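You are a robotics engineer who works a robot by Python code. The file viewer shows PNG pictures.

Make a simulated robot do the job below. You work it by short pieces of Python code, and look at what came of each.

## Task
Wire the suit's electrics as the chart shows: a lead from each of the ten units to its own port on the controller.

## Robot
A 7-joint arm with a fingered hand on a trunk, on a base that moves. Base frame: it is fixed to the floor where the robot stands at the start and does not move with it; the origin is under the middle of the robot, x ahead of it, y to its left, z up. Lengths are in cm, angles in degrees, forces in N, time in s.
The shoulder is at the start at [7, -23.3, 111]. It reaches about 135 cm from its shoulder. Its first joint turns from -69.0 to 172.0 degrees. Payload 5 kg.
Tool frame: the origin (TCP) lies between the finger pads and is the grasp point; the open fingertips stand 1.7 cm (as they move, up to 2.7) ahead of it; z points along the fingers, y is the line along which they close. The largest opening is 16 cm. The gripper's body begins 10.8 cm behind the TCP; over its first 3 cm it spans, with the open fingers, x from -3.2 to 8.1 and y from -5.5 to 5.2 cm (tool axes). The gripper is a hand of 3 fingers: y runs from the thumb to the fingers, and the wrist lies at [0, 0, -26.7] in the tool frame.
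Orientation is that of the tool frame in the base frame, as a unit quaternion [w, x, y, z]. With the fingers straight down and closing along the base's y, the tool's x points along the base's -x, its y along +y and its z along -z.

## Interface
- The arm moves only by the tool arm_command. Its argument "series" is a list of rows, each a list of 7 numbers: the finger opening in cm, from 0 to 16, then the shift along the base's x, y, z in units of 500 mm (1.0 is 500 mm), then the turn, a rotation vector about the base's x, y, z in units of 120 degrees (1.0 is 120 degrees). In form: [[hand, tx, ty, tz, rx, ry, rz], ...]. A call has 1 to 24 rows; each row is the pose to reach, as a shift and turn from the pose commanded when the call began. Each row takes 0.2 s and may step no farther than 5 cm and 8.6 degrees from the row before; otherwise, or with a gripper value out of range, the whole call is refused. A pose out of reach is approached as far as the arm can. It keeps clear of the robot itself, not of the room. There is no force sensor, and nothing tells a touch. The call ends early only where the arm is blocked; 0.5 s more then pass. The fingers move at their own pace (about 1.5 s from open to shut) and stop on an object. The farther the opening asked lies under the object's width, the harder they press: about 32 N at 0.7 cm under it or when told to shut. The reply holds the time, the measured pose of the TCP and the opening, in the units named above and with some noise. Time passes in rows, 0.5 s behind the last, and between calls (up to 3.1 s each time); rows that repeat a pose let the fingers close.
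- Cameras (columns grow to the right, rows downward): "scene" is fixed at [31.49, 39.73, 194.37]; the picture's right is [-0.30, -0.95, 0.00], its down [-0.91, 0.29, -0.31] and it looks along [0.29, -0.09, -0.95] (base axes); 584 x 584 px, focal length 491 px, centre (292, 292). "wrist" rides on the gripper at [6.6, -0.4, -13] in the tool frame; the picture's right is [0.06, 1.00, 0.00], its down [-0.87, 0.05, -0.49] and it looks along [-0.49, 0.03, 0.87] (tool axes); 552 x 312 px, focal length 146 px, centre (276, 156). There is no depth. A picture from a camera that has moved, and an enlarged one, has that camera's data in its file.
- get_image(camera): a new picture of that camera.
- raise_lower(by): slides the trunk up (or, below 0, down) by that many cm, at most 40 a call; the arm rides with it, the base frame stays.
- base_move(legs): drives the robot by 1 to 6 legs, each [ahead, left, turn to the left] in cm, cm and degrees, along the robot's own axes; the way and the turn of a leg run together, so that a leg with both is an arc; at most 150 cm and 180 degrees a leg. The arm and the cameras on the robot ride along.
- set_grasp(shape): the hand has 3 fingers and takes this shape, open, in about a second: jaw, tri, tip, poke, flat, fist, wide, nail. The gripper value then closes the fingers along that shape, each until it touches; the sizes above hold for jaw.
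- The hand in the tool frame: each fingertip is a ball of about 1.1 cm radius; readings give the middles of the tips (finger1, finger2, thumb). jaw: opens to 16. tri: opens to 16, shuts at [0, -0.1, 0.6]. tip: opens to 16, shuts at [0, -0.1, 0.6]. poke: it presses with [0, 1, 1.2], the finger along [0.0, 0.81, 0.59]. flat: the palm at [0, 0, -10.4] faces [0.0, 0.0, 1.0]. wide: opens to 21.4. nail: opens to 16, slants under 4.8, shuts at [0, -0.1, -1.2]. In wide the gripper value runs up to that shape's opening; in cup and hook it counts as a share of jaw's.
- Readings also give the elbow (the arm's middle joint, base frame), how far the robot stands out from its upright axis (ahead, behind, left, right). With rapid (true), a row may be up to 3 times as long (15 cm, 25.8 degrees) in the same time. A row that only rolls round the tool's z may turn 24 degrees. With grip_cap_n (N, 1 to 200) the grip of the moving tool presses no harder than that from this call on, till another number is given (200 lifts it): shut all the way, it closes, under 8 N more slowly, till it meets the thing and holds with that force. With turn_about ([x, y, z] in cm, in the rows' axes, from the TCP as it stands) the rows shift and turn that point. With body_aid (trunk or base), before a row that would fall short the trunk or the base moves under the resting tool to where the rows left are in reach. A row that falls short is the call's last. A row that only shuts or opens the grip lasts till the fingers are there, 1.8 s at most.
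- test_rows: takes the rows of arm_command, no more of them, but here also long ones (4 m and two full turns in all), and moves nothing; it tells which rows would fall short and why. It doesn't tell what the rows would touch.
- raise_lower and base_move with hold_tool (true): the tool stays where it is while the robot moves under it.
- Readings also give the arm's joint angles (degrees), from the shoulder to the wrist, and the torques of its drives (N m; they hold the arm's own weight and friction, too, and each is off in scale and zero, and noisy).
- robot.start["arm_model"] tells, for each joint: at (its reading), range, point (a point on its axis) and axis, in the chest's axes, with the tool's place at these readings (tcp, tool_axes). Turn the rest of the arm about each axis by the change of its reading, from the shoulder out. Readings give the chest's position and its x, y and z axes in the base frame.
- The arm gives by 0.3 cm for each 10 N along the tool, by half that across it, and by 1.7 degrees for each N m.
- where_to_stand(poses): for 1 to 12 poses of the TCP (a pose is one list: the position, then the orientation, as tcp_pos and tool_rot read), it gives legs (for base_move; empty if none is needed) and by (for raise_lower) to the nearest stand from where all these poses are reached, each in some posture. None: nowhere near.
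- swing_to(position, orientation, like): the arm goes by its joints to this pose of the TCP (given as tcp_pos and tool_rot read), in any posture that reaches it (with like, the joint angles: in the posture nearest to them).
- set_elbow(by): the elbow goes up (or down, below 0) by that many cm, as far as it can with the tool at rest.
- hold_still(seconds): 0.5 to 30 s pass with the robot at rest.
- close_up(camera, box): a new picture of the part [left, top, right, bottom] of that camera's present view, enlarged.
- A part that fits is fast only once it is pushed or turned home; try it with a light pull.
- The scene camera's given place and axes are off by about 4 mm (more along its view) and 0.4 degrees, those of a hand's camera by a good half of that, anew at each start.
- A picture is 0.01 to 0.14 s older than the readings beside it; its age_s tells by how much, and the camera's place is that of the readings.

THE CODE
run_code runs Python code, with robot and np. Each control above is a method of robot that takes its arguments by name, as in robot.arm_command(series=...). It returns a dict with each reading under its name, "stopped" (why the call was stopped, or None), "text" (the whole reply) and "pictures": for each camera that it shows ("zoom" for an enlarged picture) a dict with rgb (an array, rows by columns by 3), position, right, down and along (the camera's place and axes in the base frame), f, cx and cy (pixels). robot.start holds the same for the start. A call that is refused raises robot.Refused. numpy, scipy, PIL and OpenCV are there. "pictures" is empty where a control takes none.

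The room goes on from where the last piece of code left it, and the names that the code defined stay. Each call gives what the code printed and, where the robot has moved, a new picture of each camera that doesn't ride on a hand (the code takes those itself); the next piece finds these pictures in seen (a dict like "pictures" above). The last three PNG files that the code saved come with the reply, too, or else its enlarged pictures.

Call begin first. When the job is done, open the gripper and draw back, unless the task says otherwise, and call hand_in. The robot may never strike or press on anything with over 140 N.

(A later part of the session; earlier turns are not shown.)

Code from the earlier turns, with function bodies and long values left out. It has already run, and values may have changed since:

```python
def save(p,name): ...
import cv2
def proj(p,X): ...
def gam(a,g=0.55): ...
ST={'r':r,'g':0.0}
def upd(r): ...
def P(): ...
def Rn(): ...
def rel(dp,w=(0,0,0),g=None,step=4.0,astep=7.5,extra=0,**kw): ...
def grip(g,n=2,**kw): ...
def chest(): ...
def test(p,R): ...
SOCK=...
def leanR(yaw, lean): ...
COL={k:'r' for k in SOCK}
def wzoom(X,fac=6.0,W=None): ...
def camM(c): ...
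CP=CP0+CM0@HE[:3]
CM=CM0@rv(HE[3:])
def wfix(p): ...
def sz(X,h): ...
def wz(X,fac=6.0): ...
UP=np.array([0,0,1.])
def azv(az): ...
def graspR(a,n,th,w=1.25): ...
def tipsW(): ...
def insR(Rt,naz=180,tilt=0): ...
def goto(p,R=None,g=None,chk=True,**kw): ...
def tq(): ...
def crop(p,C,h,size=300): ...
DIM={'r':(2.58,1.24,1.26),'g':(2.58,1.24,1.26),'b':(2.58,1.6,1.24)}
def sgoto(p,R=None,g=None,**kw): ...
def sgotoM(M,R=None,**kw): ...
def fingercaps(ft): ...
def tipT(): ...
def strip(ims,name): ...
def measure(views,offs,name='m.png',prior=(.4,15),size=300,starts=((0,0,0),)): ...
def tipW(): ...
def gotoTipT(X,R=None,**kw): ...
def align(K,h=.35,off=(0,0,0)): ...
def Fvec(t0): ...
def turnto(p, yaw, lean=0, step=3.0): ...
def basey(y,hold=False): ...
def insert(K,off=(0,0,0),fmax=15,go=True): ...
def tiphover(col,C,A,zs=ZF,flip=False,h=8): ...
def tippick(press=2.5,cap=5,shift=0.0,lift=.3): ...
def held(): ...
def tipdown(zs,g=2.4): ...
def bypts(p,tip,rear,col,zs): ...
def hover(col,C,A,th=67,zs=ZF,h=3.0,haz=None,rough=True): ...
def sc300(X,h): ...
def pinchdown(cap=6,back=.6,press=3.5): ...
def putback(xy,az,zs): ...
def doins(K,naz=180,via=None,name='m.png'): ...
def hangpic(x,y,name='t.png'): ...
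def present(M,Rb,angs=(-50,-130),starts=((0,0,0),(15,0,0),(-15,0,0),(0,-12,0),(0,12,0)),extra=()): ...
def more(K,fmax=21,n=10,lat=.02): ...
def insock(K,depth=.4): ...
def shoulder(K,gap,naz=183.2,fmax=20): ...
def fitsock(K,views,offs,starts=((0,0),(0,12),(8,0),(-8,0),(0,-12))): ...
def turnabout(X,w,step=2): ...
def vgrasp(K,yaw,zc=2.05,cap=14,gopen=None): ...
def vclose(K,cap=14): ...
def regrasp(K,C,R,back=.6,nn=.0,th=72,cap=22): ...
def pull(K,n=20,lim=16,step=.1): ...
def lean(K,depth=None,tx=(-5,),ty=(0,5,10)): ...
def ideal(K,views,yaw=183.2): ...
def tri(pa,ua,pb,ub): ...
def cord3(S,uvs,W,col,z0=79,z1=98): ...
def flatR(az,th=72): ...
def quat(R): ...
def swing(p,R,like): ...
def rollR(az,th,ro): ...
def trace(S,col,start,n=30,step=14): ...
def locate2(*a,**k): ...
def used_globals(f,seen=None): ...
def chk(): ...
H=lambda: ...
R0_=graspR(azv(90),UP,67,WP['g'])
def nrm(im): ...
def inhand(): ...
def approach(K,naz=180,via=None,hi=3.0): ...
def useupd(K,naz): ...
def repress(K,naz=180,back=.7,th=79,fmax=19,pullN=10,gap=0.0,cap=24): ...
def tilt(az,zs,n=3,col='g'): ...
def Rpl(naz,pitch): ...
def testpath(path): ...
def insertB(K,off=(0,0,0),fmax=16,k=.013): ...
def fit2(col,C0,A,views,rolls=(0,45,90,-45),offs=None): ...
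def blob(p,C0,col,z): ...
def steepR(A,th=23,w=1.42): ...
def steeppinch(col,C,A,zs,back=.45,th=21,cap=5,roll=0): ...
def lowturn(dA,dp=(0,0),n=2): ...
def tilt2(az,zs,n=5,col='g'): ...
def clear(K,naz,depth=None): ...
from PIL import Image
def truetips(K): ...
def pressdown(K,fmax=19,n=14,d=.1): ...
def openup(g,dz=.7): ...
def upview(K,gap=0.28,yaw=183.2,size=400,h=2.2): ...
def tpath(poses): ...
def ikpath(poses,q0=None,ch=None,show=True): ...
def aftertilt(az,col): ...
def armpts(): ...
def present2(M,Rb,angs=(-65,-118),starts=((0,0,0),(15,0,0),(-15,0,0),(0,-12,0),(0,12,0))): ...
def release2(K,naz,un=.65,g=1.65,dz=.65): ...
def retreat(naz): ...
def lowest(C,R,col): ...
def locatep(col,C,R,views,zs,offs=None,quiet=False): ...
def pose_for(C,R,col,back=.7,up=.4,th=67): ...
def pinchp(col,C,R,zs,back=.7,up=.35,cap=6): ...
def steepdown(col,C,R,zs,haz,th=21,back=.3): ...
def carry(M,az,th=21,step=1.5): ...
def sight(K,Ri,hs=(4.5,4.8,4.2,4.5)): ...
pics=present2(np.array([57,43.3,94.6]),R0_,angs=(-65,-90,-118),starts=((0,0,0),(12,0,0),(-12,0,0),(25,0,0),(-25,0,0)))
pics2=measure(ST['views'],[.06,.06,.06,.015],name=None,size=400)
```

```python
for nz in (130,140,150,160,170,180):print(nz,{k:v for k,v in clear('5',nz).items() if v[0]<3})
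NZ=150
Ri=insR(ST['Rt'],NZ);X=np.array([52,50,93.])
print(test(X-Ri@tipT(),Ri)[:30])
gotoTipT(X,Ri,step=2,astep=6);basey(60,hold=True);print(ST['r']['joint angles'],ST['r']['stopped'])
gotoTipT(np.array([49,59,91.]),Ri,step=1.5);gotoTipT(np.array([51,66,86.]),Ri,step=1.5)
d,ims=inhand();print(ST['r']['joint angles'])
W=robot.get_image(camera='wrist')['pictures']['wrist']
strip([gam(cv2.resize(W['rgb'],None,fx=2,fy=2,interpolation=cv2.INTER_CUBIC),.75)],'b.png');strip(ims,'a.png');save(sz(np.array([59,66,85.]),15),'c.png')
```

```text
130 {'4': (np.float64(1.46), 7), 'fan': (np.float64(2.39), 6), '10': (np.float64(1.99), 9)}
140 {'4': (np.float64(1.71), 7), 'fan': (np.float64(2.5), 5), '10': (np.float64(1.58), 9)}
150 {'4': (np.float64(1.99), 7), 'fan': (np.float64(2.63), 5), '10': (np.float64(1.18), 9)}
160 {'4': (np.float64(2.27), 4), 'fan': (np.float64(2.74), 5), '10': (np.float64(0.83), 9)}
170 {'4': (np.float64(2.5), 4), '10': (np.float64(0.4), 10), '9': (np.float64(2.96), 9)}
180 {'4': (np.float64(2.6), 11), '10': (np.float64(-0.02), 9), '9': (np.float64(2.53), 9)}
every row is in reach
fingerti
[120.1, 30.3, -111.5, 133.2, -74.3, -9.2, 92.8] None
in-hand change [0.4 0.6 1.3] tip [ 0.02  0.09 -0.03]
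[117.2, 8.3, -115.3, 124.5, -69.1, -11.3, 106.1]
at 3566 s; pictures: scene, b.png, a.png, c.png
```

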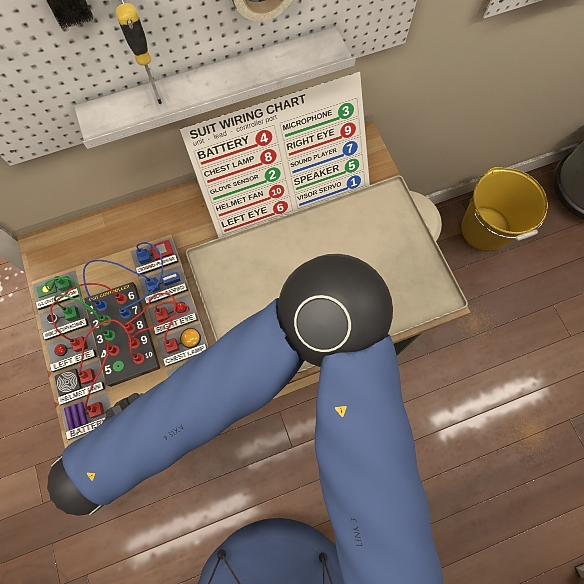

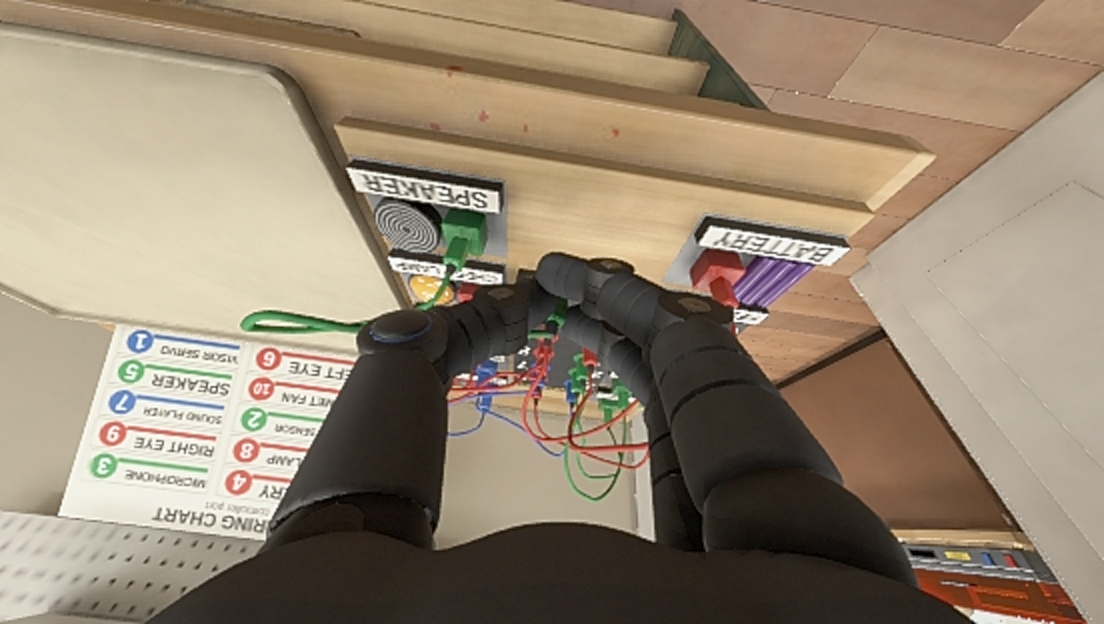

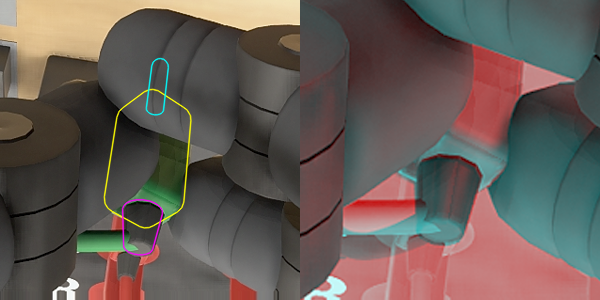

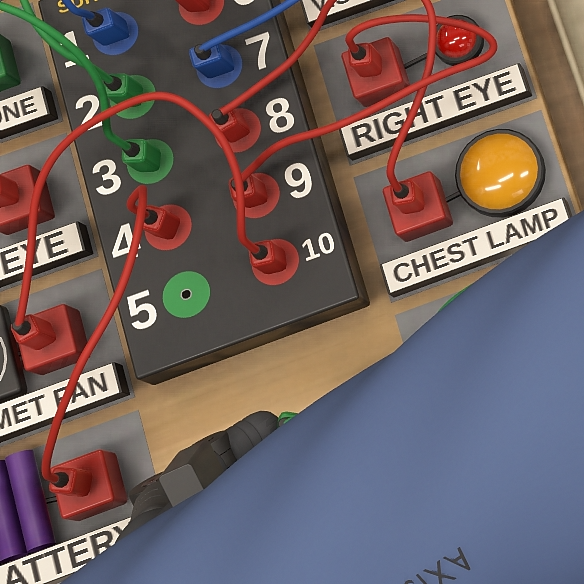

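```python
gotoTipT(np.array([56.5,70.5,84.3]),Ri,step=1.0);gotoTipT(SOCK['5']+[0,0,1.1],Ri,step=.8)
d,ims=inhand();print(ST['r']['joint angles'])
def avgtip(n=4):
    T=[]
    for i in range(n):
        upd(robot.hold_still(seconds=.5));T.append(tipW())
        W=wfix(robot.get_image(camera='wrist')['pictures']['wrist']);Ra=camM(W)@CM.T;T.append(W['position']-Ra@CP+Ra@tipT())
    T=np.array(T);return T.mean(0),T.std(0)
m,sd=avgtip();print(m-SOCK['5'],sd)
W=robot.get_image(camera='wrist')['pictures']['wrist']
strip([gam(cv2.resize(W['rgb'],None,fx=2,fy=2,interpolation=cv2.INTER_CUBIC),.75)],'b.png');strip(ims+[crop(wz(SOCK['5'],6),SOCK['5'],2.5,300)['rgb']],'a.png')
```

```text
in-hand change [0.3 0.9 1.9] tip [ 0.02  0.12 -0.04]
[112.7, 4.4, -116.6, 108.5, -66.5, -9.9, 95.1]
[-0.03  0.19  0.95] [0.02 0.02 0.02]
at 3575 s; pictures: scene, b.png, a.png
```

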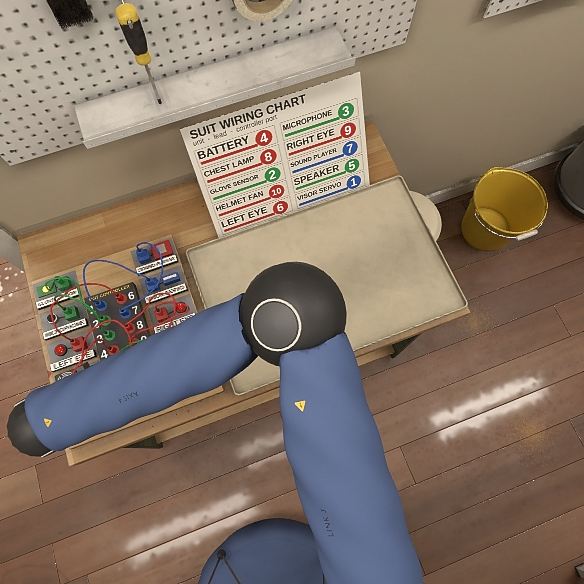

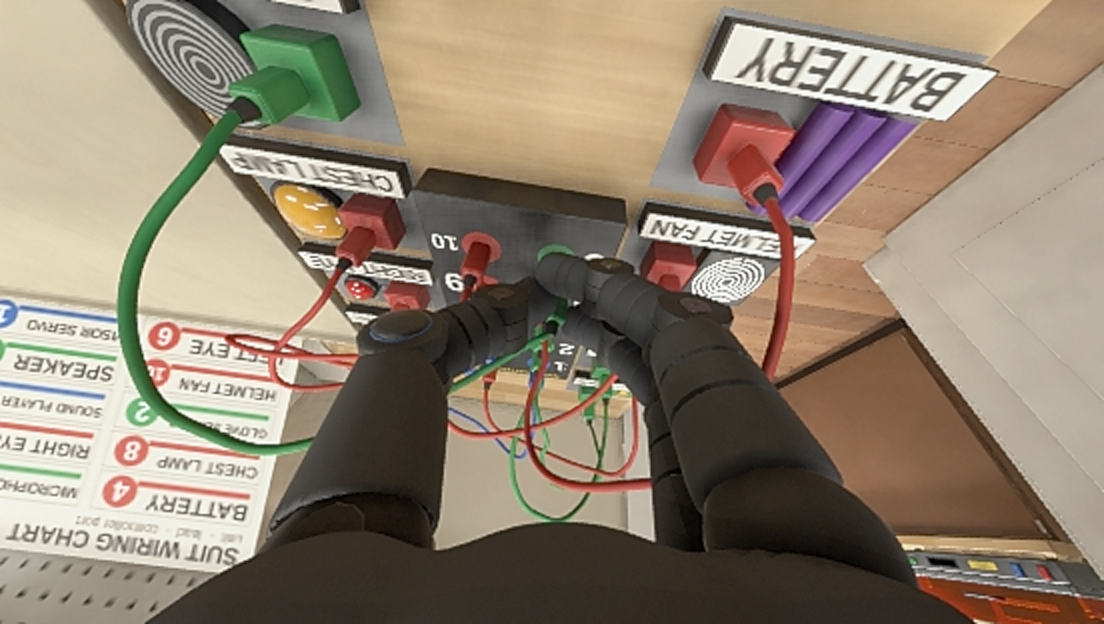

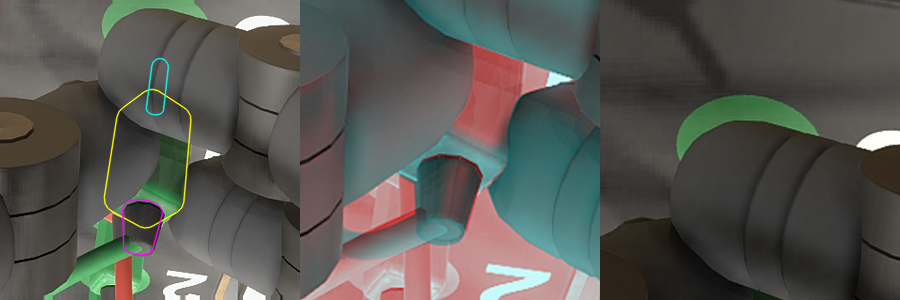

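```python
align('5',h=.5)
s=insert('5')
strip([ST['ins'],upview('5',gap=0,yaw=NZ,size=300)],'a.png');print((tipsW()-SOCK['5']).round(2).tolist())
```

```text
fine: none
 err [ 0.04 -0.17 -0.47]
 fine: none
 err [-0.07  0.1  -0.08]
 fine: none
 err [ 0.12 -0.11 -0.03]
 fine: none
 err [0.11 0.02 0.05]
-0.26:-2 -0.09:-3 0.06:-1 0.08:-2 0.28:-1 (s0.01) 0.36:0 0.49:3 (s0.03) 0.52:1 0.52:4 (s0.04) 0.76:2 0.74:1 (s0.03) 0.97:2 1.00:5 (s0.02) 0.98:5 1.03:5 (s0.04) 1.21:8 1.26:9 (s0.10) 1.47:6 1.61:6 (s0.06) 1.65:8 1.66:14 (s0.08) 1.50:16 (s0.10) | home F [ 0.6  0.3 15.5] [[1.49, 0.06, 0.15], [-1.51, 1.56, 0.71], [-0.07, -0.93, 0.29]]
[[-2.69, -0.42, 1.34], [0.09, 1.43, 1.97], [-1.12, -1.21, 1.94]]
at 3589 s; pictures: scene, a.png
```

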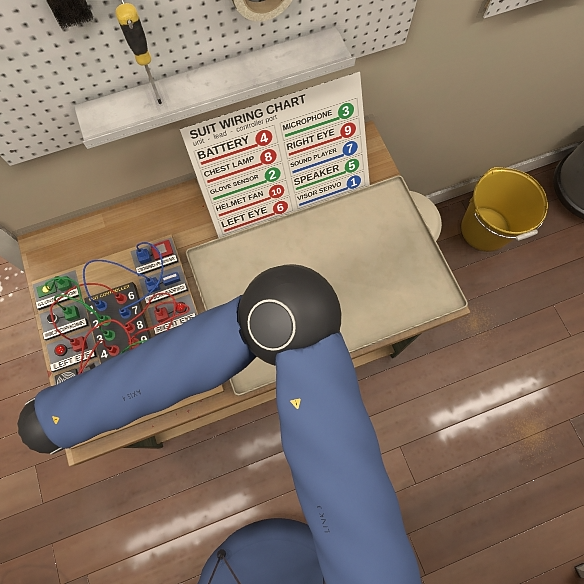

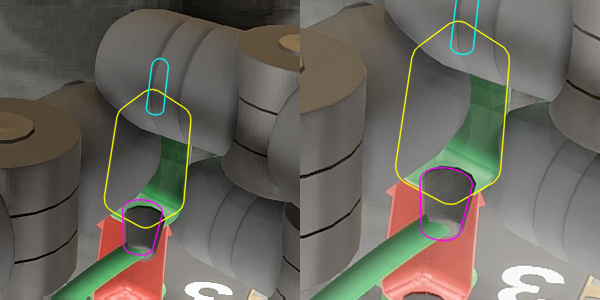

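```python
ims=release2('5',NZ,un=.65,g=1.55,dz=.75);strip(ims,'a.png')
rel([-1.5,.4,1.0],step=.6);rel([-3,-.6,1.5],step=.8);rel([-4,-2.5,3],step=1);rel([-2,-2,8],g=3,step=2)
sgoto([46,50,104],leanR(180,20));sgoto([58,15,104],leanR(180,20))
S1=sz(np.array([68,70,84.]),24);Image.fromarray(S1['rgb']).resize((1000,1000),Image.BICUBIC).save('b.png')
```

```text
unloaded [ 0.9  0.4 -0.3] open [ 1.  -0.1 -1.9]
seat 5 gap -0.17 +- 0.03 xy [ 0.   -0.02] tilt [-0.1  0.6]
at 3600 s; pictures: scene, a.png, b.png
```

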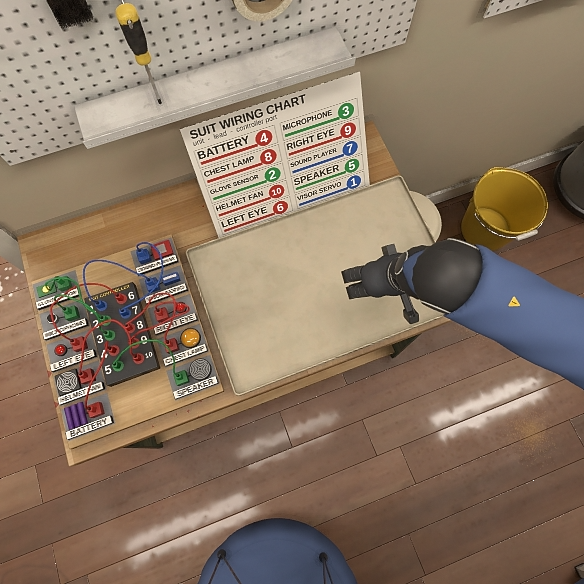

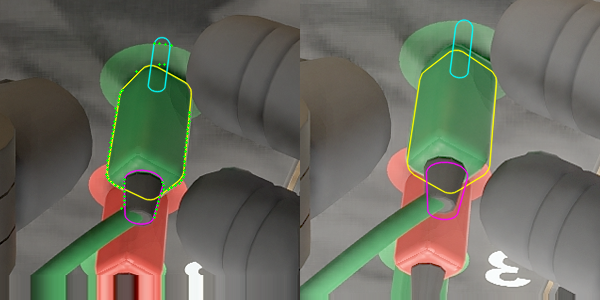

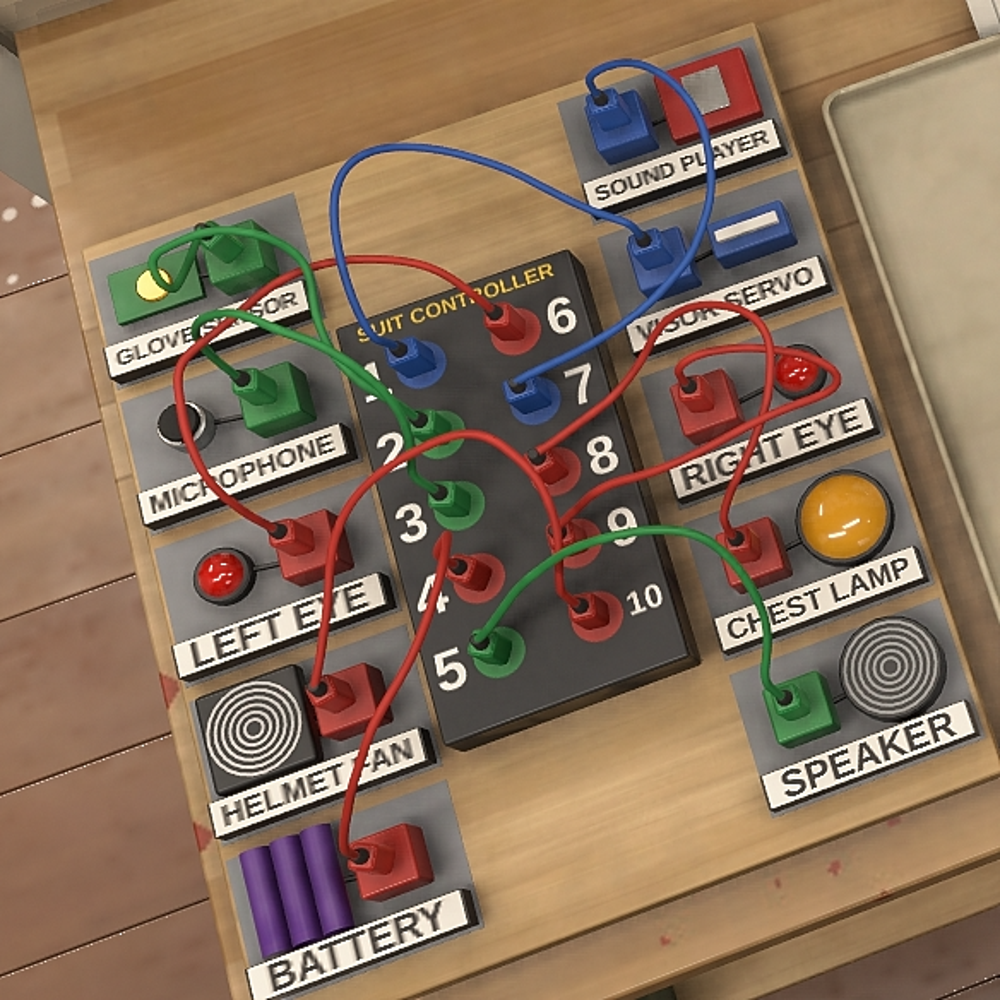

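```python
def sidepics(keys,h=2.2,size=240):
    W=robot.get_image(camera='wrist')['pictures']['wrist'];out={}
    for K in keys:
        X=SOCK[K]+[0,0,1.4]
        try:
            p=wfix(wzoom(X,6,W));q=crop(p,X,h,size);im=gam(q['rgb'],.75).copy()
        except Exception as e:
            im=np.zeros((size,size,3),np.uint8);out[K]=im;continue
        for z,c in ((0,(255,255,0)),(2.58,(0,255,255)),(3.2,(255,0,255))):
            u,v=proj(q,SOCK[K]+[0,0,z]);cv2.line(im,(int(u)-5,int(v)),(int(u)+5,int(v)),c,1);cv2.line(im,(int(u),int(v)-3),(int(u),int(v)+3),c,1)
        im=np.ascontiguousarray(im[::-1,::-1]);cv2.putText(im,K,(3,16),0,.55,(255,255,255),2);cv2.putText(im,K,(3,16),0,.55,(0,0,0),1);out[K]=im
    return out,W
def grid(d,n=5):
    v=list(d.values());v+= [np.zeros_like(v[0])]*(-len(v)%n)
    return np.vstack([np.hstack(v[i:i+n]) for i in range(0,len(v),n)])
basey(48)
turnto([68,36,100],255);sgoto([70,43,95],leanR(270,50),g=16);sgoto([72,47,89],leanR(270,55),step=2)
print(ST['r']['joint angles'],armpts()[3:].round(0).tolist(),P()+Rn()@CP)
o1,W=sidepics(['spk','chest','reye','visor','sound','10','9','8','7','6','5','4','3','2','1','bat','fan','leye','mic','glove'])
Image.fromarray(grid(o1)).save('a.png');p=wz([70,68,84],2.4);strip([cv2.resize(gam(p['rgb'],.8)[::-1,::-1],None,fx=2,fy=2,interpolation=cv2.INTER_CUBIC)],'b.png')
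```

```text
[96.5, 39.3, -111.6, 90.5, -22.5, 34.2, -20.9] [[38.0, -8.0, 123.0], [67.0, 20.0, 111.0], [72.0, 26.0, 105.0], [72.0, 30.0, 102.0]] [72.6  32.63 90.97]
at 3609 s; pictures: scene, a.png, b.png
```

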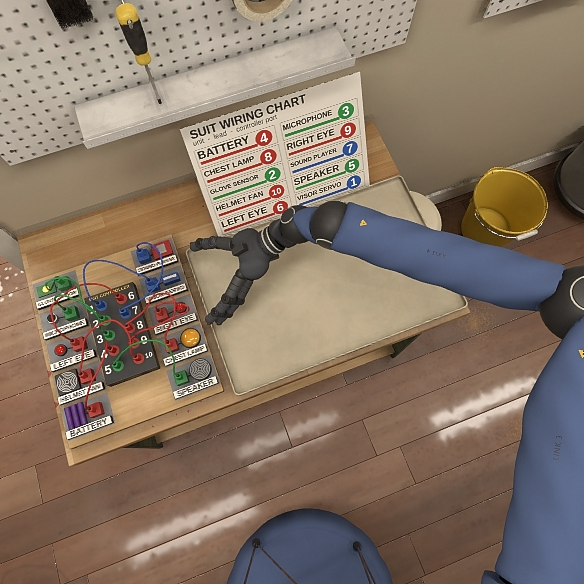

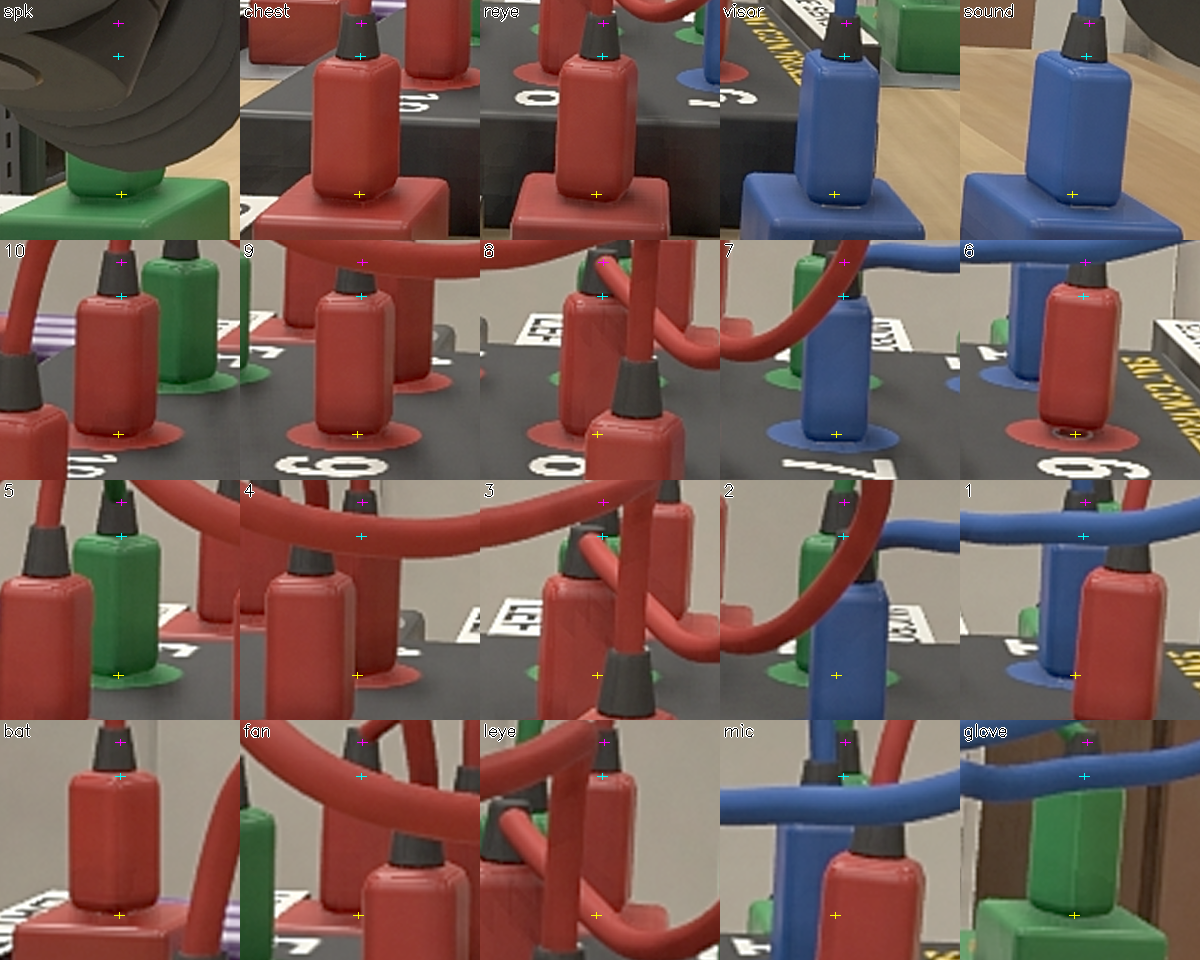

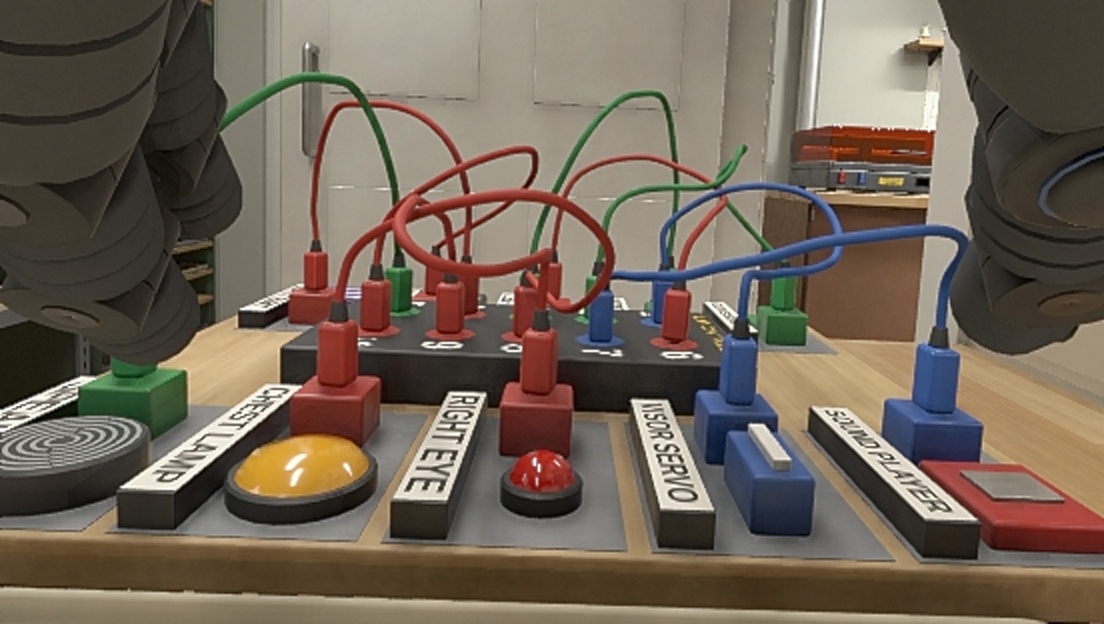

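```python
sgoto([78,50,89],leanR(270,58),step=2);print(P()+Rn()@CP)
o2,W=sidepics(['10','9','8','7','6','5','4','3','2','1','bat','fan','leye','mic','glove']);Image.fromarray(grid(o2)).save('a.png')
sgoto([64,47,88],leanR(265,58),step=2);print(P()+Rn()@CP)
o3,W=sidepics(['10','9','8','7','6','5','4','3','2','1','spk','fan','leye','mic','glove']);Image.fromarray(grid(o3)).save('b.png')
```

```text
[78.22 35.27 90.23]
[63.33 32.3  89.34]
at 3613 s; pictures: scene, a.png, b.png
```

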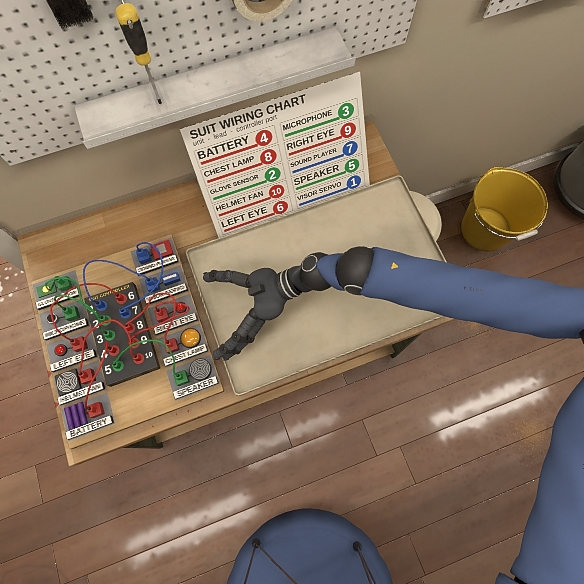

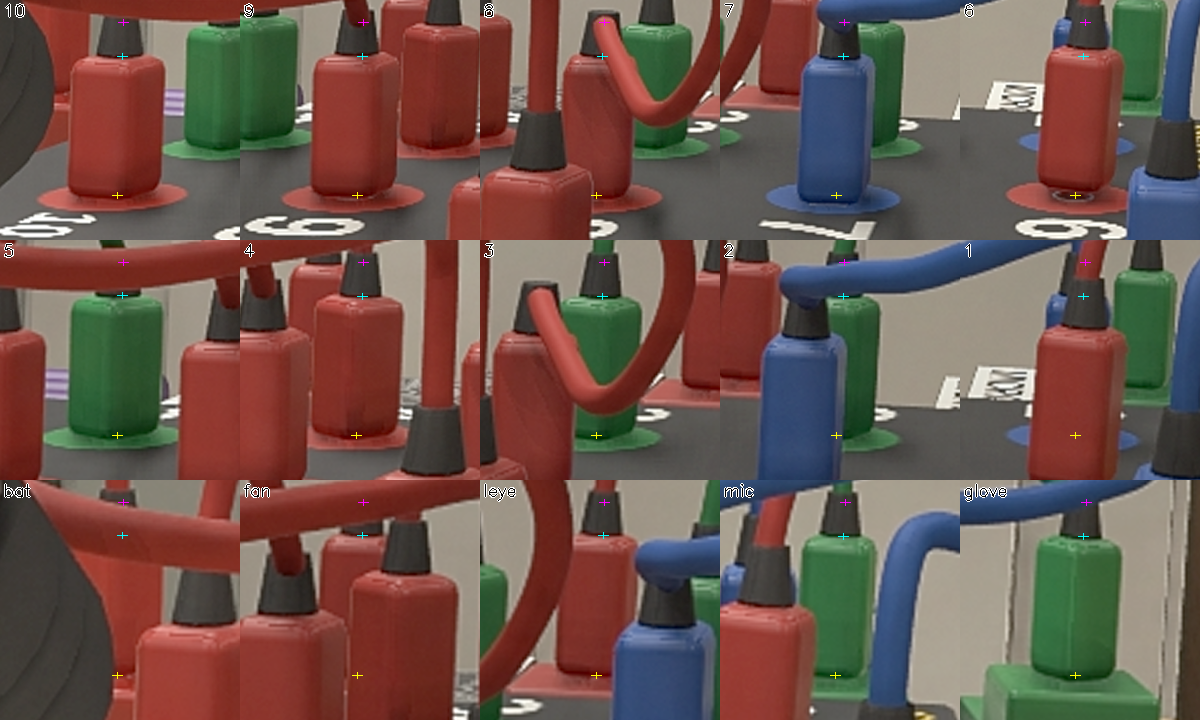

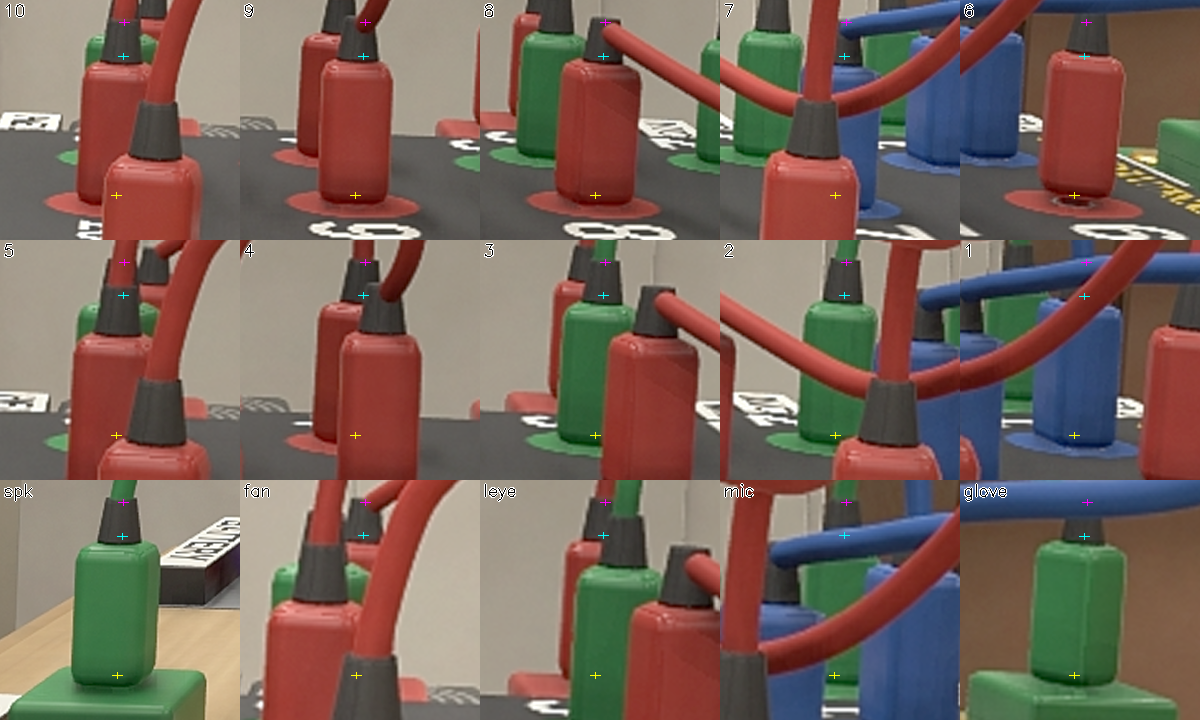

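```python
sgoto([66,42,100],leanR(265,20),g=3)
def clear2(K,R,zt,ft):
    ft=np.array(ft,float);p=SOCK[K]+[0,0,zt]-R@np.array([0,0,.55]);out={}
    caps=[(p+R@np.array(a),p+R@np.array(b),r) for a,b,r in fingercaps(ft)]
    for k in SOCK:
        if k==K or np.linalg.norm(SOCK[k]-SOCK[K])>10:continue
        best=9
        for j,(a,b,r) in enumerate(caps):
            X=a+(b-a)*np.linspace(0,1,20)[:,None]-SOCK[k];h=np.array([.62,DIM[COL[k]][1]/2,1.29]);d=np.linalg.norm(np.maximum(np.abs(X-[0,0,1.29])-(h-.25),0),axis=1)-.25
            d2=np.linalg.norm(X-np.clip(X[:,2:],2.5,3.1)*UP,axis=1)-.33;m=min(d.min(),d2.min())-r
            if m<best:best=m;bj=j
        if best<2:out[k]=(round(float(best),2),bj)
    return out
for yw in (0,20,35,45,55,70,90):
    print(yw,clear2('6',leanR(yw,0),2.0,[[1.5,2.1,.55],[-1.5,2.1,.55],[0,-2.1,.5]]),clear2('6',leanR(yw,0),1.8,[[1.5,1.1,.55],[-1.5,1.1,.55],[0,-1.7,.5]]))
c,Cc=chest();M=SOCK['6']+[0,0,2]
for by in (38,48):
    print('base',by);ch=(np.array([c[0],by,c[2]]),Cc)
    o=ikpath([(M+[0,0,14],leanR(y,0)) for y in (270,310,350,385,400)]+[(M,leanR(400,0))],ch=ch,show=False);print([(q.round(0).tolist(),round(e,3)) for q,e in o[-3:]])
for by in (70,80):
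    print('base',by);ch=(np.array([c[0],by,c[2]]),Cc)
    o=ikpath([(M+[0,0,14],leanR(y,0)) for y in (270,220,170,120,80,55)]+[(M,leanR(55,0))],ch=ch,show=False);print([(q.round(0).tolist(),round(e,3)) for q,e in o[-3:]])
save(sz(np.array([78,68,85.]),12),'a.png')
```

```text
0 {'1': (-0.12, 9), '7': (0.97, 4), 'visor': (1.82, 1)} {'1': (0.14, 9), '7': (0.58, 4)}
20 {'1': (-0.05, 9), '2': (1.2, 9), '7': (1.79, 8), 'visor': (1.89, 5)} {'1': (0.15, 9), '2': (1.35, 9), '7': (1.15, 4)}
35 {'1': (0.58, 9), '2': (1.04, 9), '7': (1.24, 8), 'visor': (1.53, 5)} {'1': (0.53, 9), '2': (1.26, 9), '7': (1.14, 9)}
45 {'1': (1.04, 9), '2': (1.06, 9), '7': (0.83, 8), 'visor': (1.55, 5)} {'1': (0.92, 9), '2': (1.28, 9), '7': (0.69, 9)}
55 {'1': (1.55, 9), '2': (1.05, 9), '7': (0.4, 8), 'visor': (1.81, 5)} {'1': (1.39, 9), '2': (1.25, 9), '7': (0.29, 9)}
70 {'2': (1.45, 9), '7': (-0.35, 9)} {'2': (1.55, 9), '7': (-0.44, 9)}
90 {'7': (-0.74, 8)} {'1': (1.55, 0), '7': (-0.71, 9)}
base 38
[([108.0, -19.0, -116.0, 39.0, -80.0, 35.0, -147.0], np.float64(0.074)), ([108.0, -19.0, -115.0, 39.0, -80.0, 35.0, -162.0], np.float64(0.075)), ([96.0, -19.0, -108.0, 33.0, -80.0, 20.0, -168.0], np.float64(0.075))]
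base 48
[([121.0, -15.0, -143.0, 60.0, -45.0, 55.0, -122.0], np.float64(0.0)), ([122.0, -16.0, -143.0, 60.0, -45.0, 55.0, -136.0], np.float64(0.0)), ([112.0, -15.0, -143.0, 59.0, -43.0, 46.0, -135.0], np.float64(0.0))]
base 70
[([112.0, 11.0, -113.0, 70.0, -80.0, 26.0, 157.0], np.float64(0.0)), ([113.0, 8.0, -120.0, 58.0, -80.0, 36.0, 168.0], np.float64(0.374)), ([99.0, 12.0, -108.0, 59.0, -80.0, 19.0, 168.0], np.float64(0.353))]
base 80
[([113.0, 19.0, -115.0, 74.0, -80.0, 25.0, 152.0], np.float64(0.0)), ([114.0, 18.0, -119.0, 67.0, -80.0, 31.0, 168.0], np.float64(0.346)), ([99.0, 22.0, -107.0, 67.0, -80.0, 16.0, 168.0], np.float64(0.329))]
at 3615 s; pictures: scene, a.png
```

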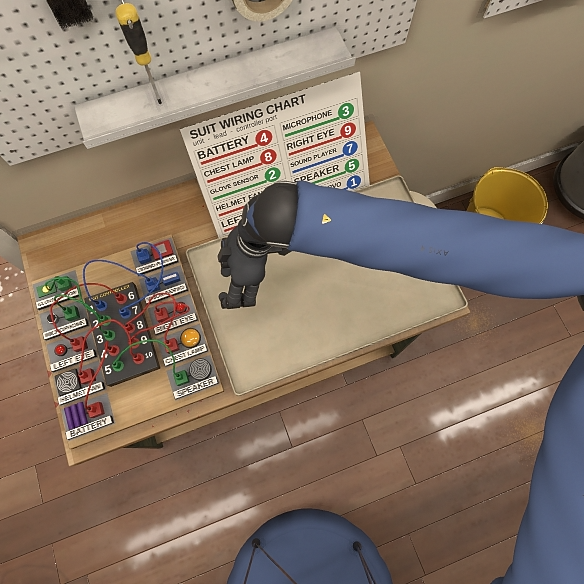

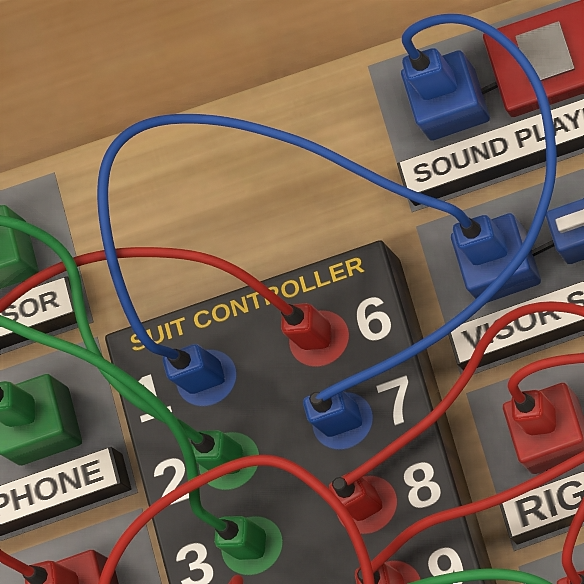

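```python
basey(55);upd(robot.raise_lower(by=6));print(P(),ST['r']['chest position'])
grip(2.2,1);S6=SOCK['6']
sgoto([72,54,106],leanR(310,0));sgoto([75,63,105],leanR(360,0));print(ST['r']['joint angles'])
R6=leanR(402,0);print(test(S6+[0,0,2.3],R6)[:300])
sgoto([S6[0]+1,S6[1]-1,101],R6);print(ST['r']['joint angles'],armpts()[3:].round(0).tolist())
W=robot.get_image(camera='wrist')['pictures']['wrist']
strip([gam(cv2.resize(W['rgb'],None,fx=2,fy=2,interpolation=cv2.INTER_CUBIC),.75)],'b.png')
```

```text
[ 66.04  48.51 105.91] [-14.28, 54.46, 125.74]
[121.0, -0.6, -130.3, 72.3, -60.2, 41.0, -107.2]
every row is in reach
fingertips at the last pose, as now bent (base frame): [[79.0, 67.2, 84.3], [76.7, 65.2, 84.3], [74.9, 69.5, 84.4]]
[117.9, -6.0, -134.4, 65.8, -55.8, 43.4, -147.7] [[43.0, 41.0, 150.0], [71.0, 69.0, 135.0], [77.0, 67.0, 128.0], [77.0, 67.0, 123.0]]
at 3625 s; pictures: scene, b.png
```

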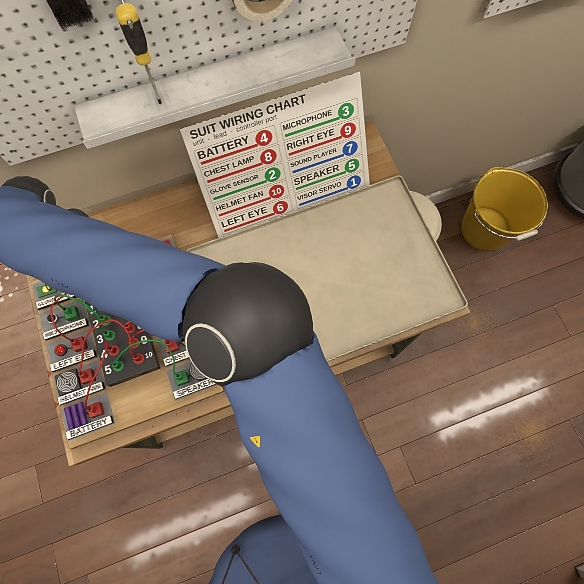

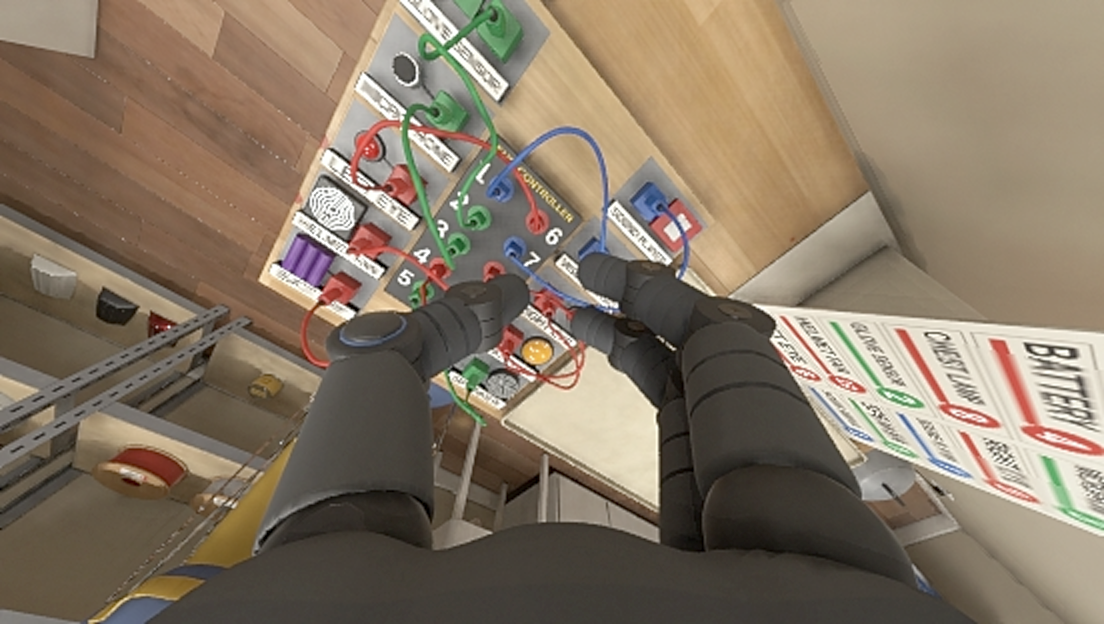

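```python
goto([S6[0],S6[1],92],R6,step=2);a=gam(crop(wz(S6+[0,0,2],3),S6+[0,0,2],6,400)['rgb'],.75)
goto([S6[0],S6[1],88.5],R6,step=1);rel([0,0,-.2]);t0=tq()
for z in (87.3,86.3,85.6,85.1):
    rel((np.array([S6[0],S6[1],z])-P())*[.7,.7,1],step=.5);f=Fvec(t0);print(P()-S6,f.round(1))
    if np.linalg.norm(f)>6:break
b=gam(crop(wz(S6+[0,0,2],3),S6+[0,0,2],6,400)['rgb'],.75)
print((tipsW()-S6).round(2).tolist())
strip([a,b,upview('6',gap=0,yaw=42,h=2.8)],'a.png')
```

```text
[-0.04  0.04  4.55] [ 0.6  0.6 -0.6]
[0.16 0.06 3.88] [ 0.   0.2 -0.7]
[-0.1  -0.    3.17] [ 0.5  0.8 -1. ]
[ 0.01 -0.12  2.43] [0. 0. 1.]
[[2.63, -0.75, 1.81], [0.34, -2.65, 1.79], [-1.56, 1.61, 1.96]]
at 3631 s; pictures: scene, a.png
```

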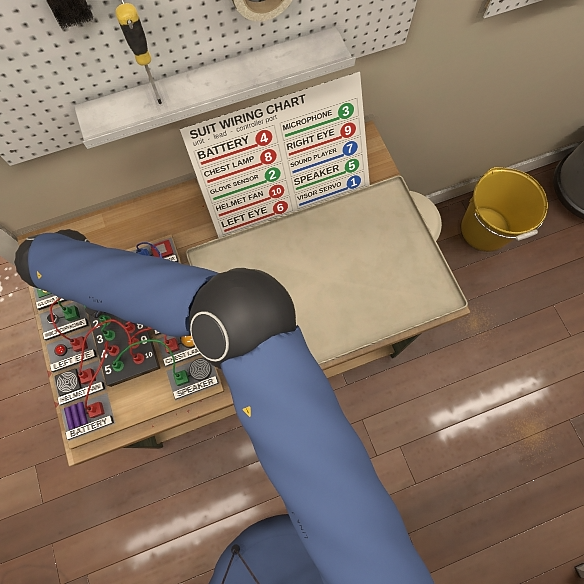

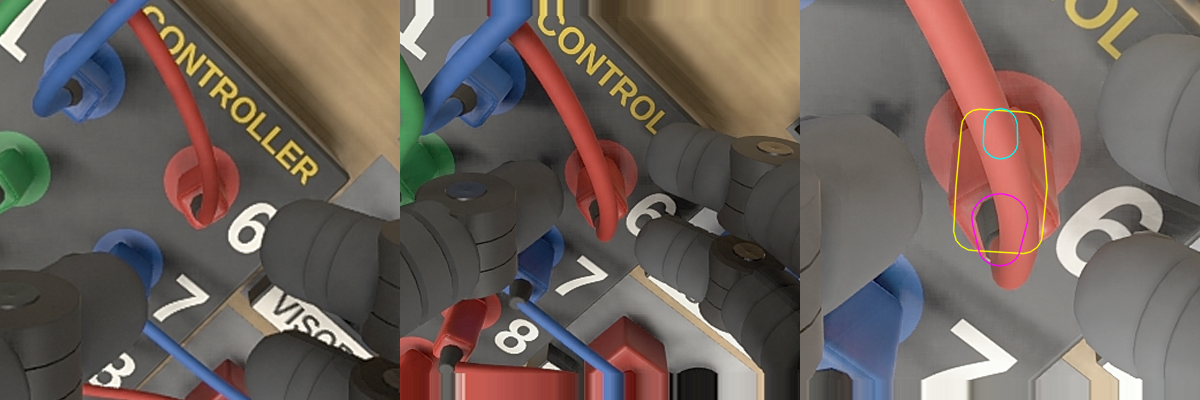

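```python
ty=R6[:,1];rel(-ty*.3+[0,.08,.33],step=.3);t0=tq()
grip(0,4,grip_cap_n=8);print(Fvec(t0).round(1),ST['r']['fingertips']);a=upview('6',gap=0,yaw=2,h=2.8)
grip(0,3,grip_cap_n=22);print(Fvec(t0).round(1),ST['r']['fingertips'],(tipsW()-S6).round(2).tolist());b=upview('6',gap=0,yaw=2,h=2.8)
strip([a,b],'a.png')
```

```text
[-0.8 -0.6  0. ] [[1.47, 1.13, 0.72], [-1.57, 0.78, 0.59], [0.01, -1.55, 0.5]]
[-0.5 -0.6 -1.7] [[1.46, 1.08, 0.59], [-1.51, 0.59, 0.51], [0.01, -1.49, 0.39]] [[1.78, 0.34, 2.32], [-0.75, -1.29, 2.4], [-1.02, 1.27, 2.52]]
at 3635 s; pictures: scene, a.png
```

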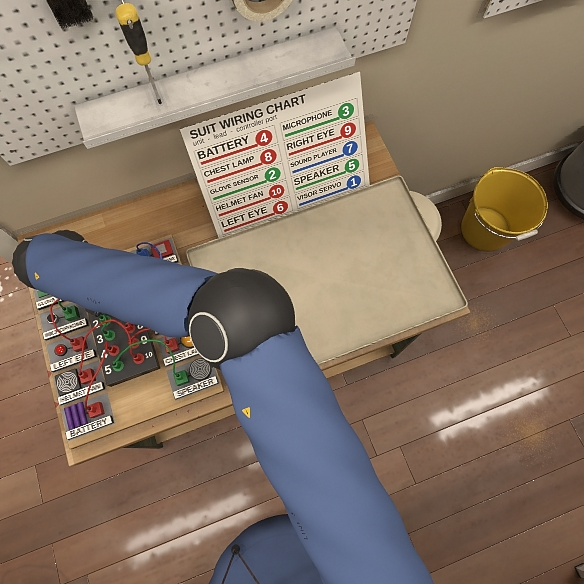

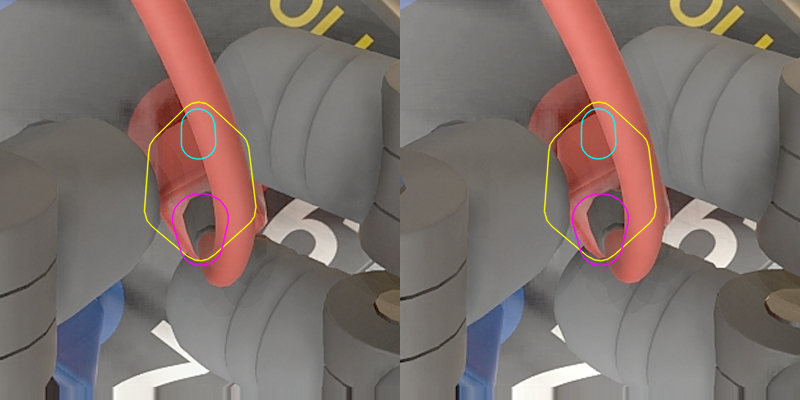

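```python
rel(-ty*.12);n=pressdown('6',fmax=17,n=13,d=.1);a=upview('6',gap=0,yaw=20,h=2.8)
print((tipsW()-S6).round(2).tolist())
strip([b,a],'a.png')
```

```text
2.44:0(1,1) 2.38:4(0,0) 2.32:6(0,2) 2.16:3(-2,3) 2.14:5(-3,3) 2.11:6(-3,3) 2.14:8(-3,3) 2.09:9(-3,4) 1.90:8(-3,3) 1.90:10(-3,4) 1.87:10(-4,4) 1.84:10(-4,5) 1.67:10(-5,3) [[1.54, -0.16, 0.25], [-1.56, 0.0, 0.26], [0.01, -0.54, 0.09]] Gz 1.60
[[0.78, 1.63, 1.6], [-1.41, -0.57, 1.58], [-0.61, 0.89, 1.76]]
at 3642 s; pictures: scene, a.png
```

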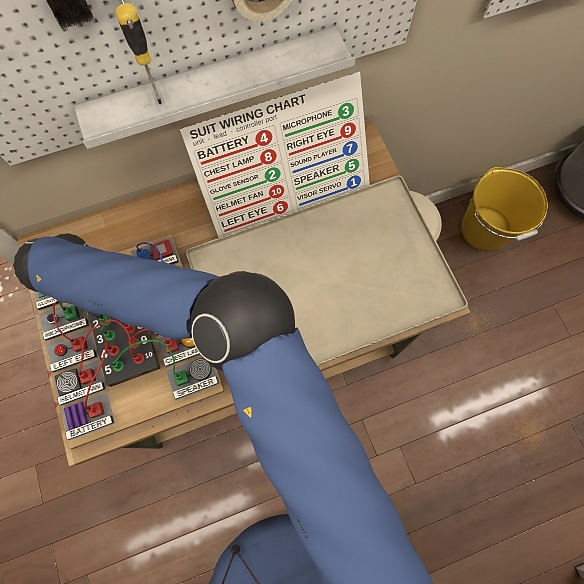

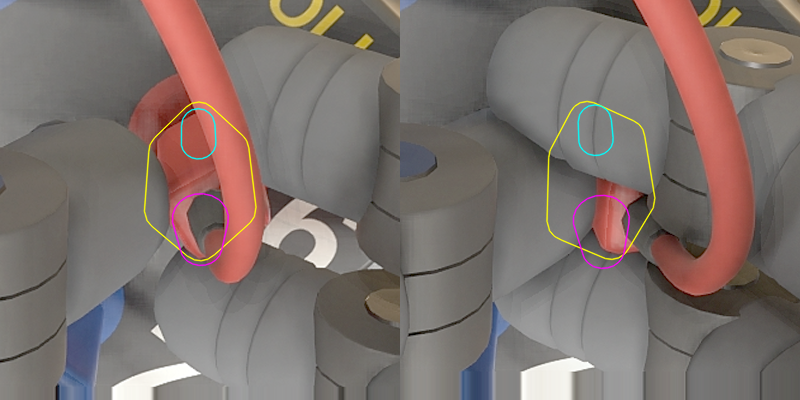

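```python
ims=[]
for i in range(3):
    rel(-ty*.33+[0,0,.22]);print(Fvec(ST['t0']).round(1),(tipsW()-S6).round(2).tolist(),ST['r']['fingertips']);ims.append(upview('6',gap=0,yaw=20,h=2.8))
strip(ims,'a.png')
```

```text
[-1.9  3.1  6.8] [[0.58, 1.77, 1.71], [-1.61, -0.43, 1.69], [-0.81, 1.02, 1.87]] [[1.54, -0.16, 0.25], [-1.56, 0.0, 0.26], [0.01, -0.54, 0.09]]
[-1.2 -0.   1.1] [[0.41, 1.72, 1.63], [-1.7, -0.35, 1.55], [-0.97, 1.05, 1.75]] [[1.47, -0.12, 0.28], [-1.48, -0.01, 0.36], [0.0, -0.56, 0.16]]
[-0.5 -0.4 -2.1] [[0.27, 1.91, 1.75], [-1.95, -0.27, 1.62], [-1.2, 1.3, 1.94]] [[1.5, -0.02, 0.35], [-1.61, 0.1, 0.48], [0.0, -0.56, 0.16]]
at 3644 s; pictures: scene, a.png
```

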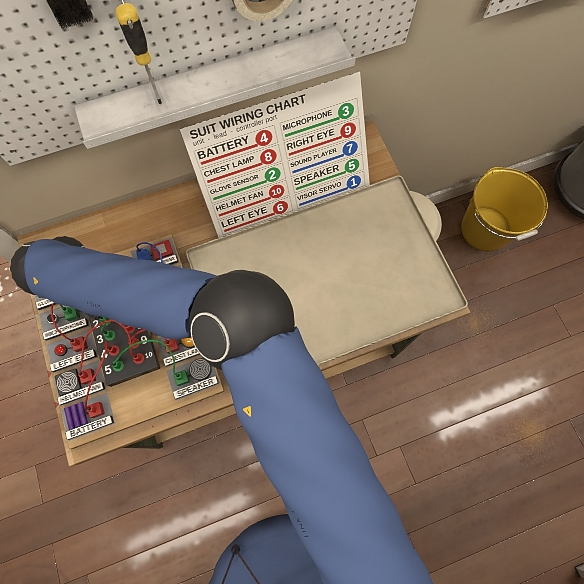

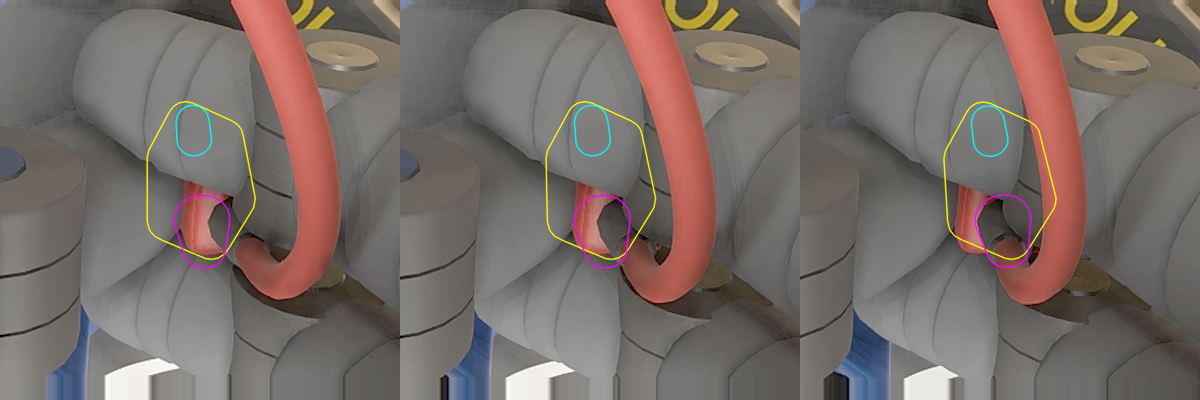

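```python
ims=[];lg=[]
for i in range(9):
    rel(-ty*.03+[0,0,.15]);f=Fvec(ST['t0']);tw=tipsW()-S6;lg.append('%.2f:%.1f(%.0f,%.0f)'%(tw[:2,2].mean(),f[2],f[0],f[1]))
    if i%3==2:ims.append(upview('6',gap=0,yaw=20,h=2.8))
    if f[2]<-8.5:break
print(' '.join(lg),ST['r']['fingertips'],tw.round(2).tolist())
strip(ims+[upview('6',gap=0,yaw=20,h=2.8)] if len(ims)<3 else ims,'a.png')
```

```text
1.70:-4.7(-1,-0) 1.98:-3.1(-0,0) 2.13:-2.7(-1,1) 2.20:-0.6(-0,2) 2.38:0.1(0,2) 2.77:0.8(-0,2) 2.89:-0.1(-0,2) 3.03:-0.7(-0,2) 3.08:-1.3(-1,2) [[1.51, -0.24, 0.38], [-1.52, 0.0, 0.51], [0.05, -0.35, 0.13]] [[-0.19, 2.51, 3.15], [-2.27, 0.3, 3.01], [-1.34, 1.61, 3.4]]
at 3651 s; pictures: scene, a.png
```

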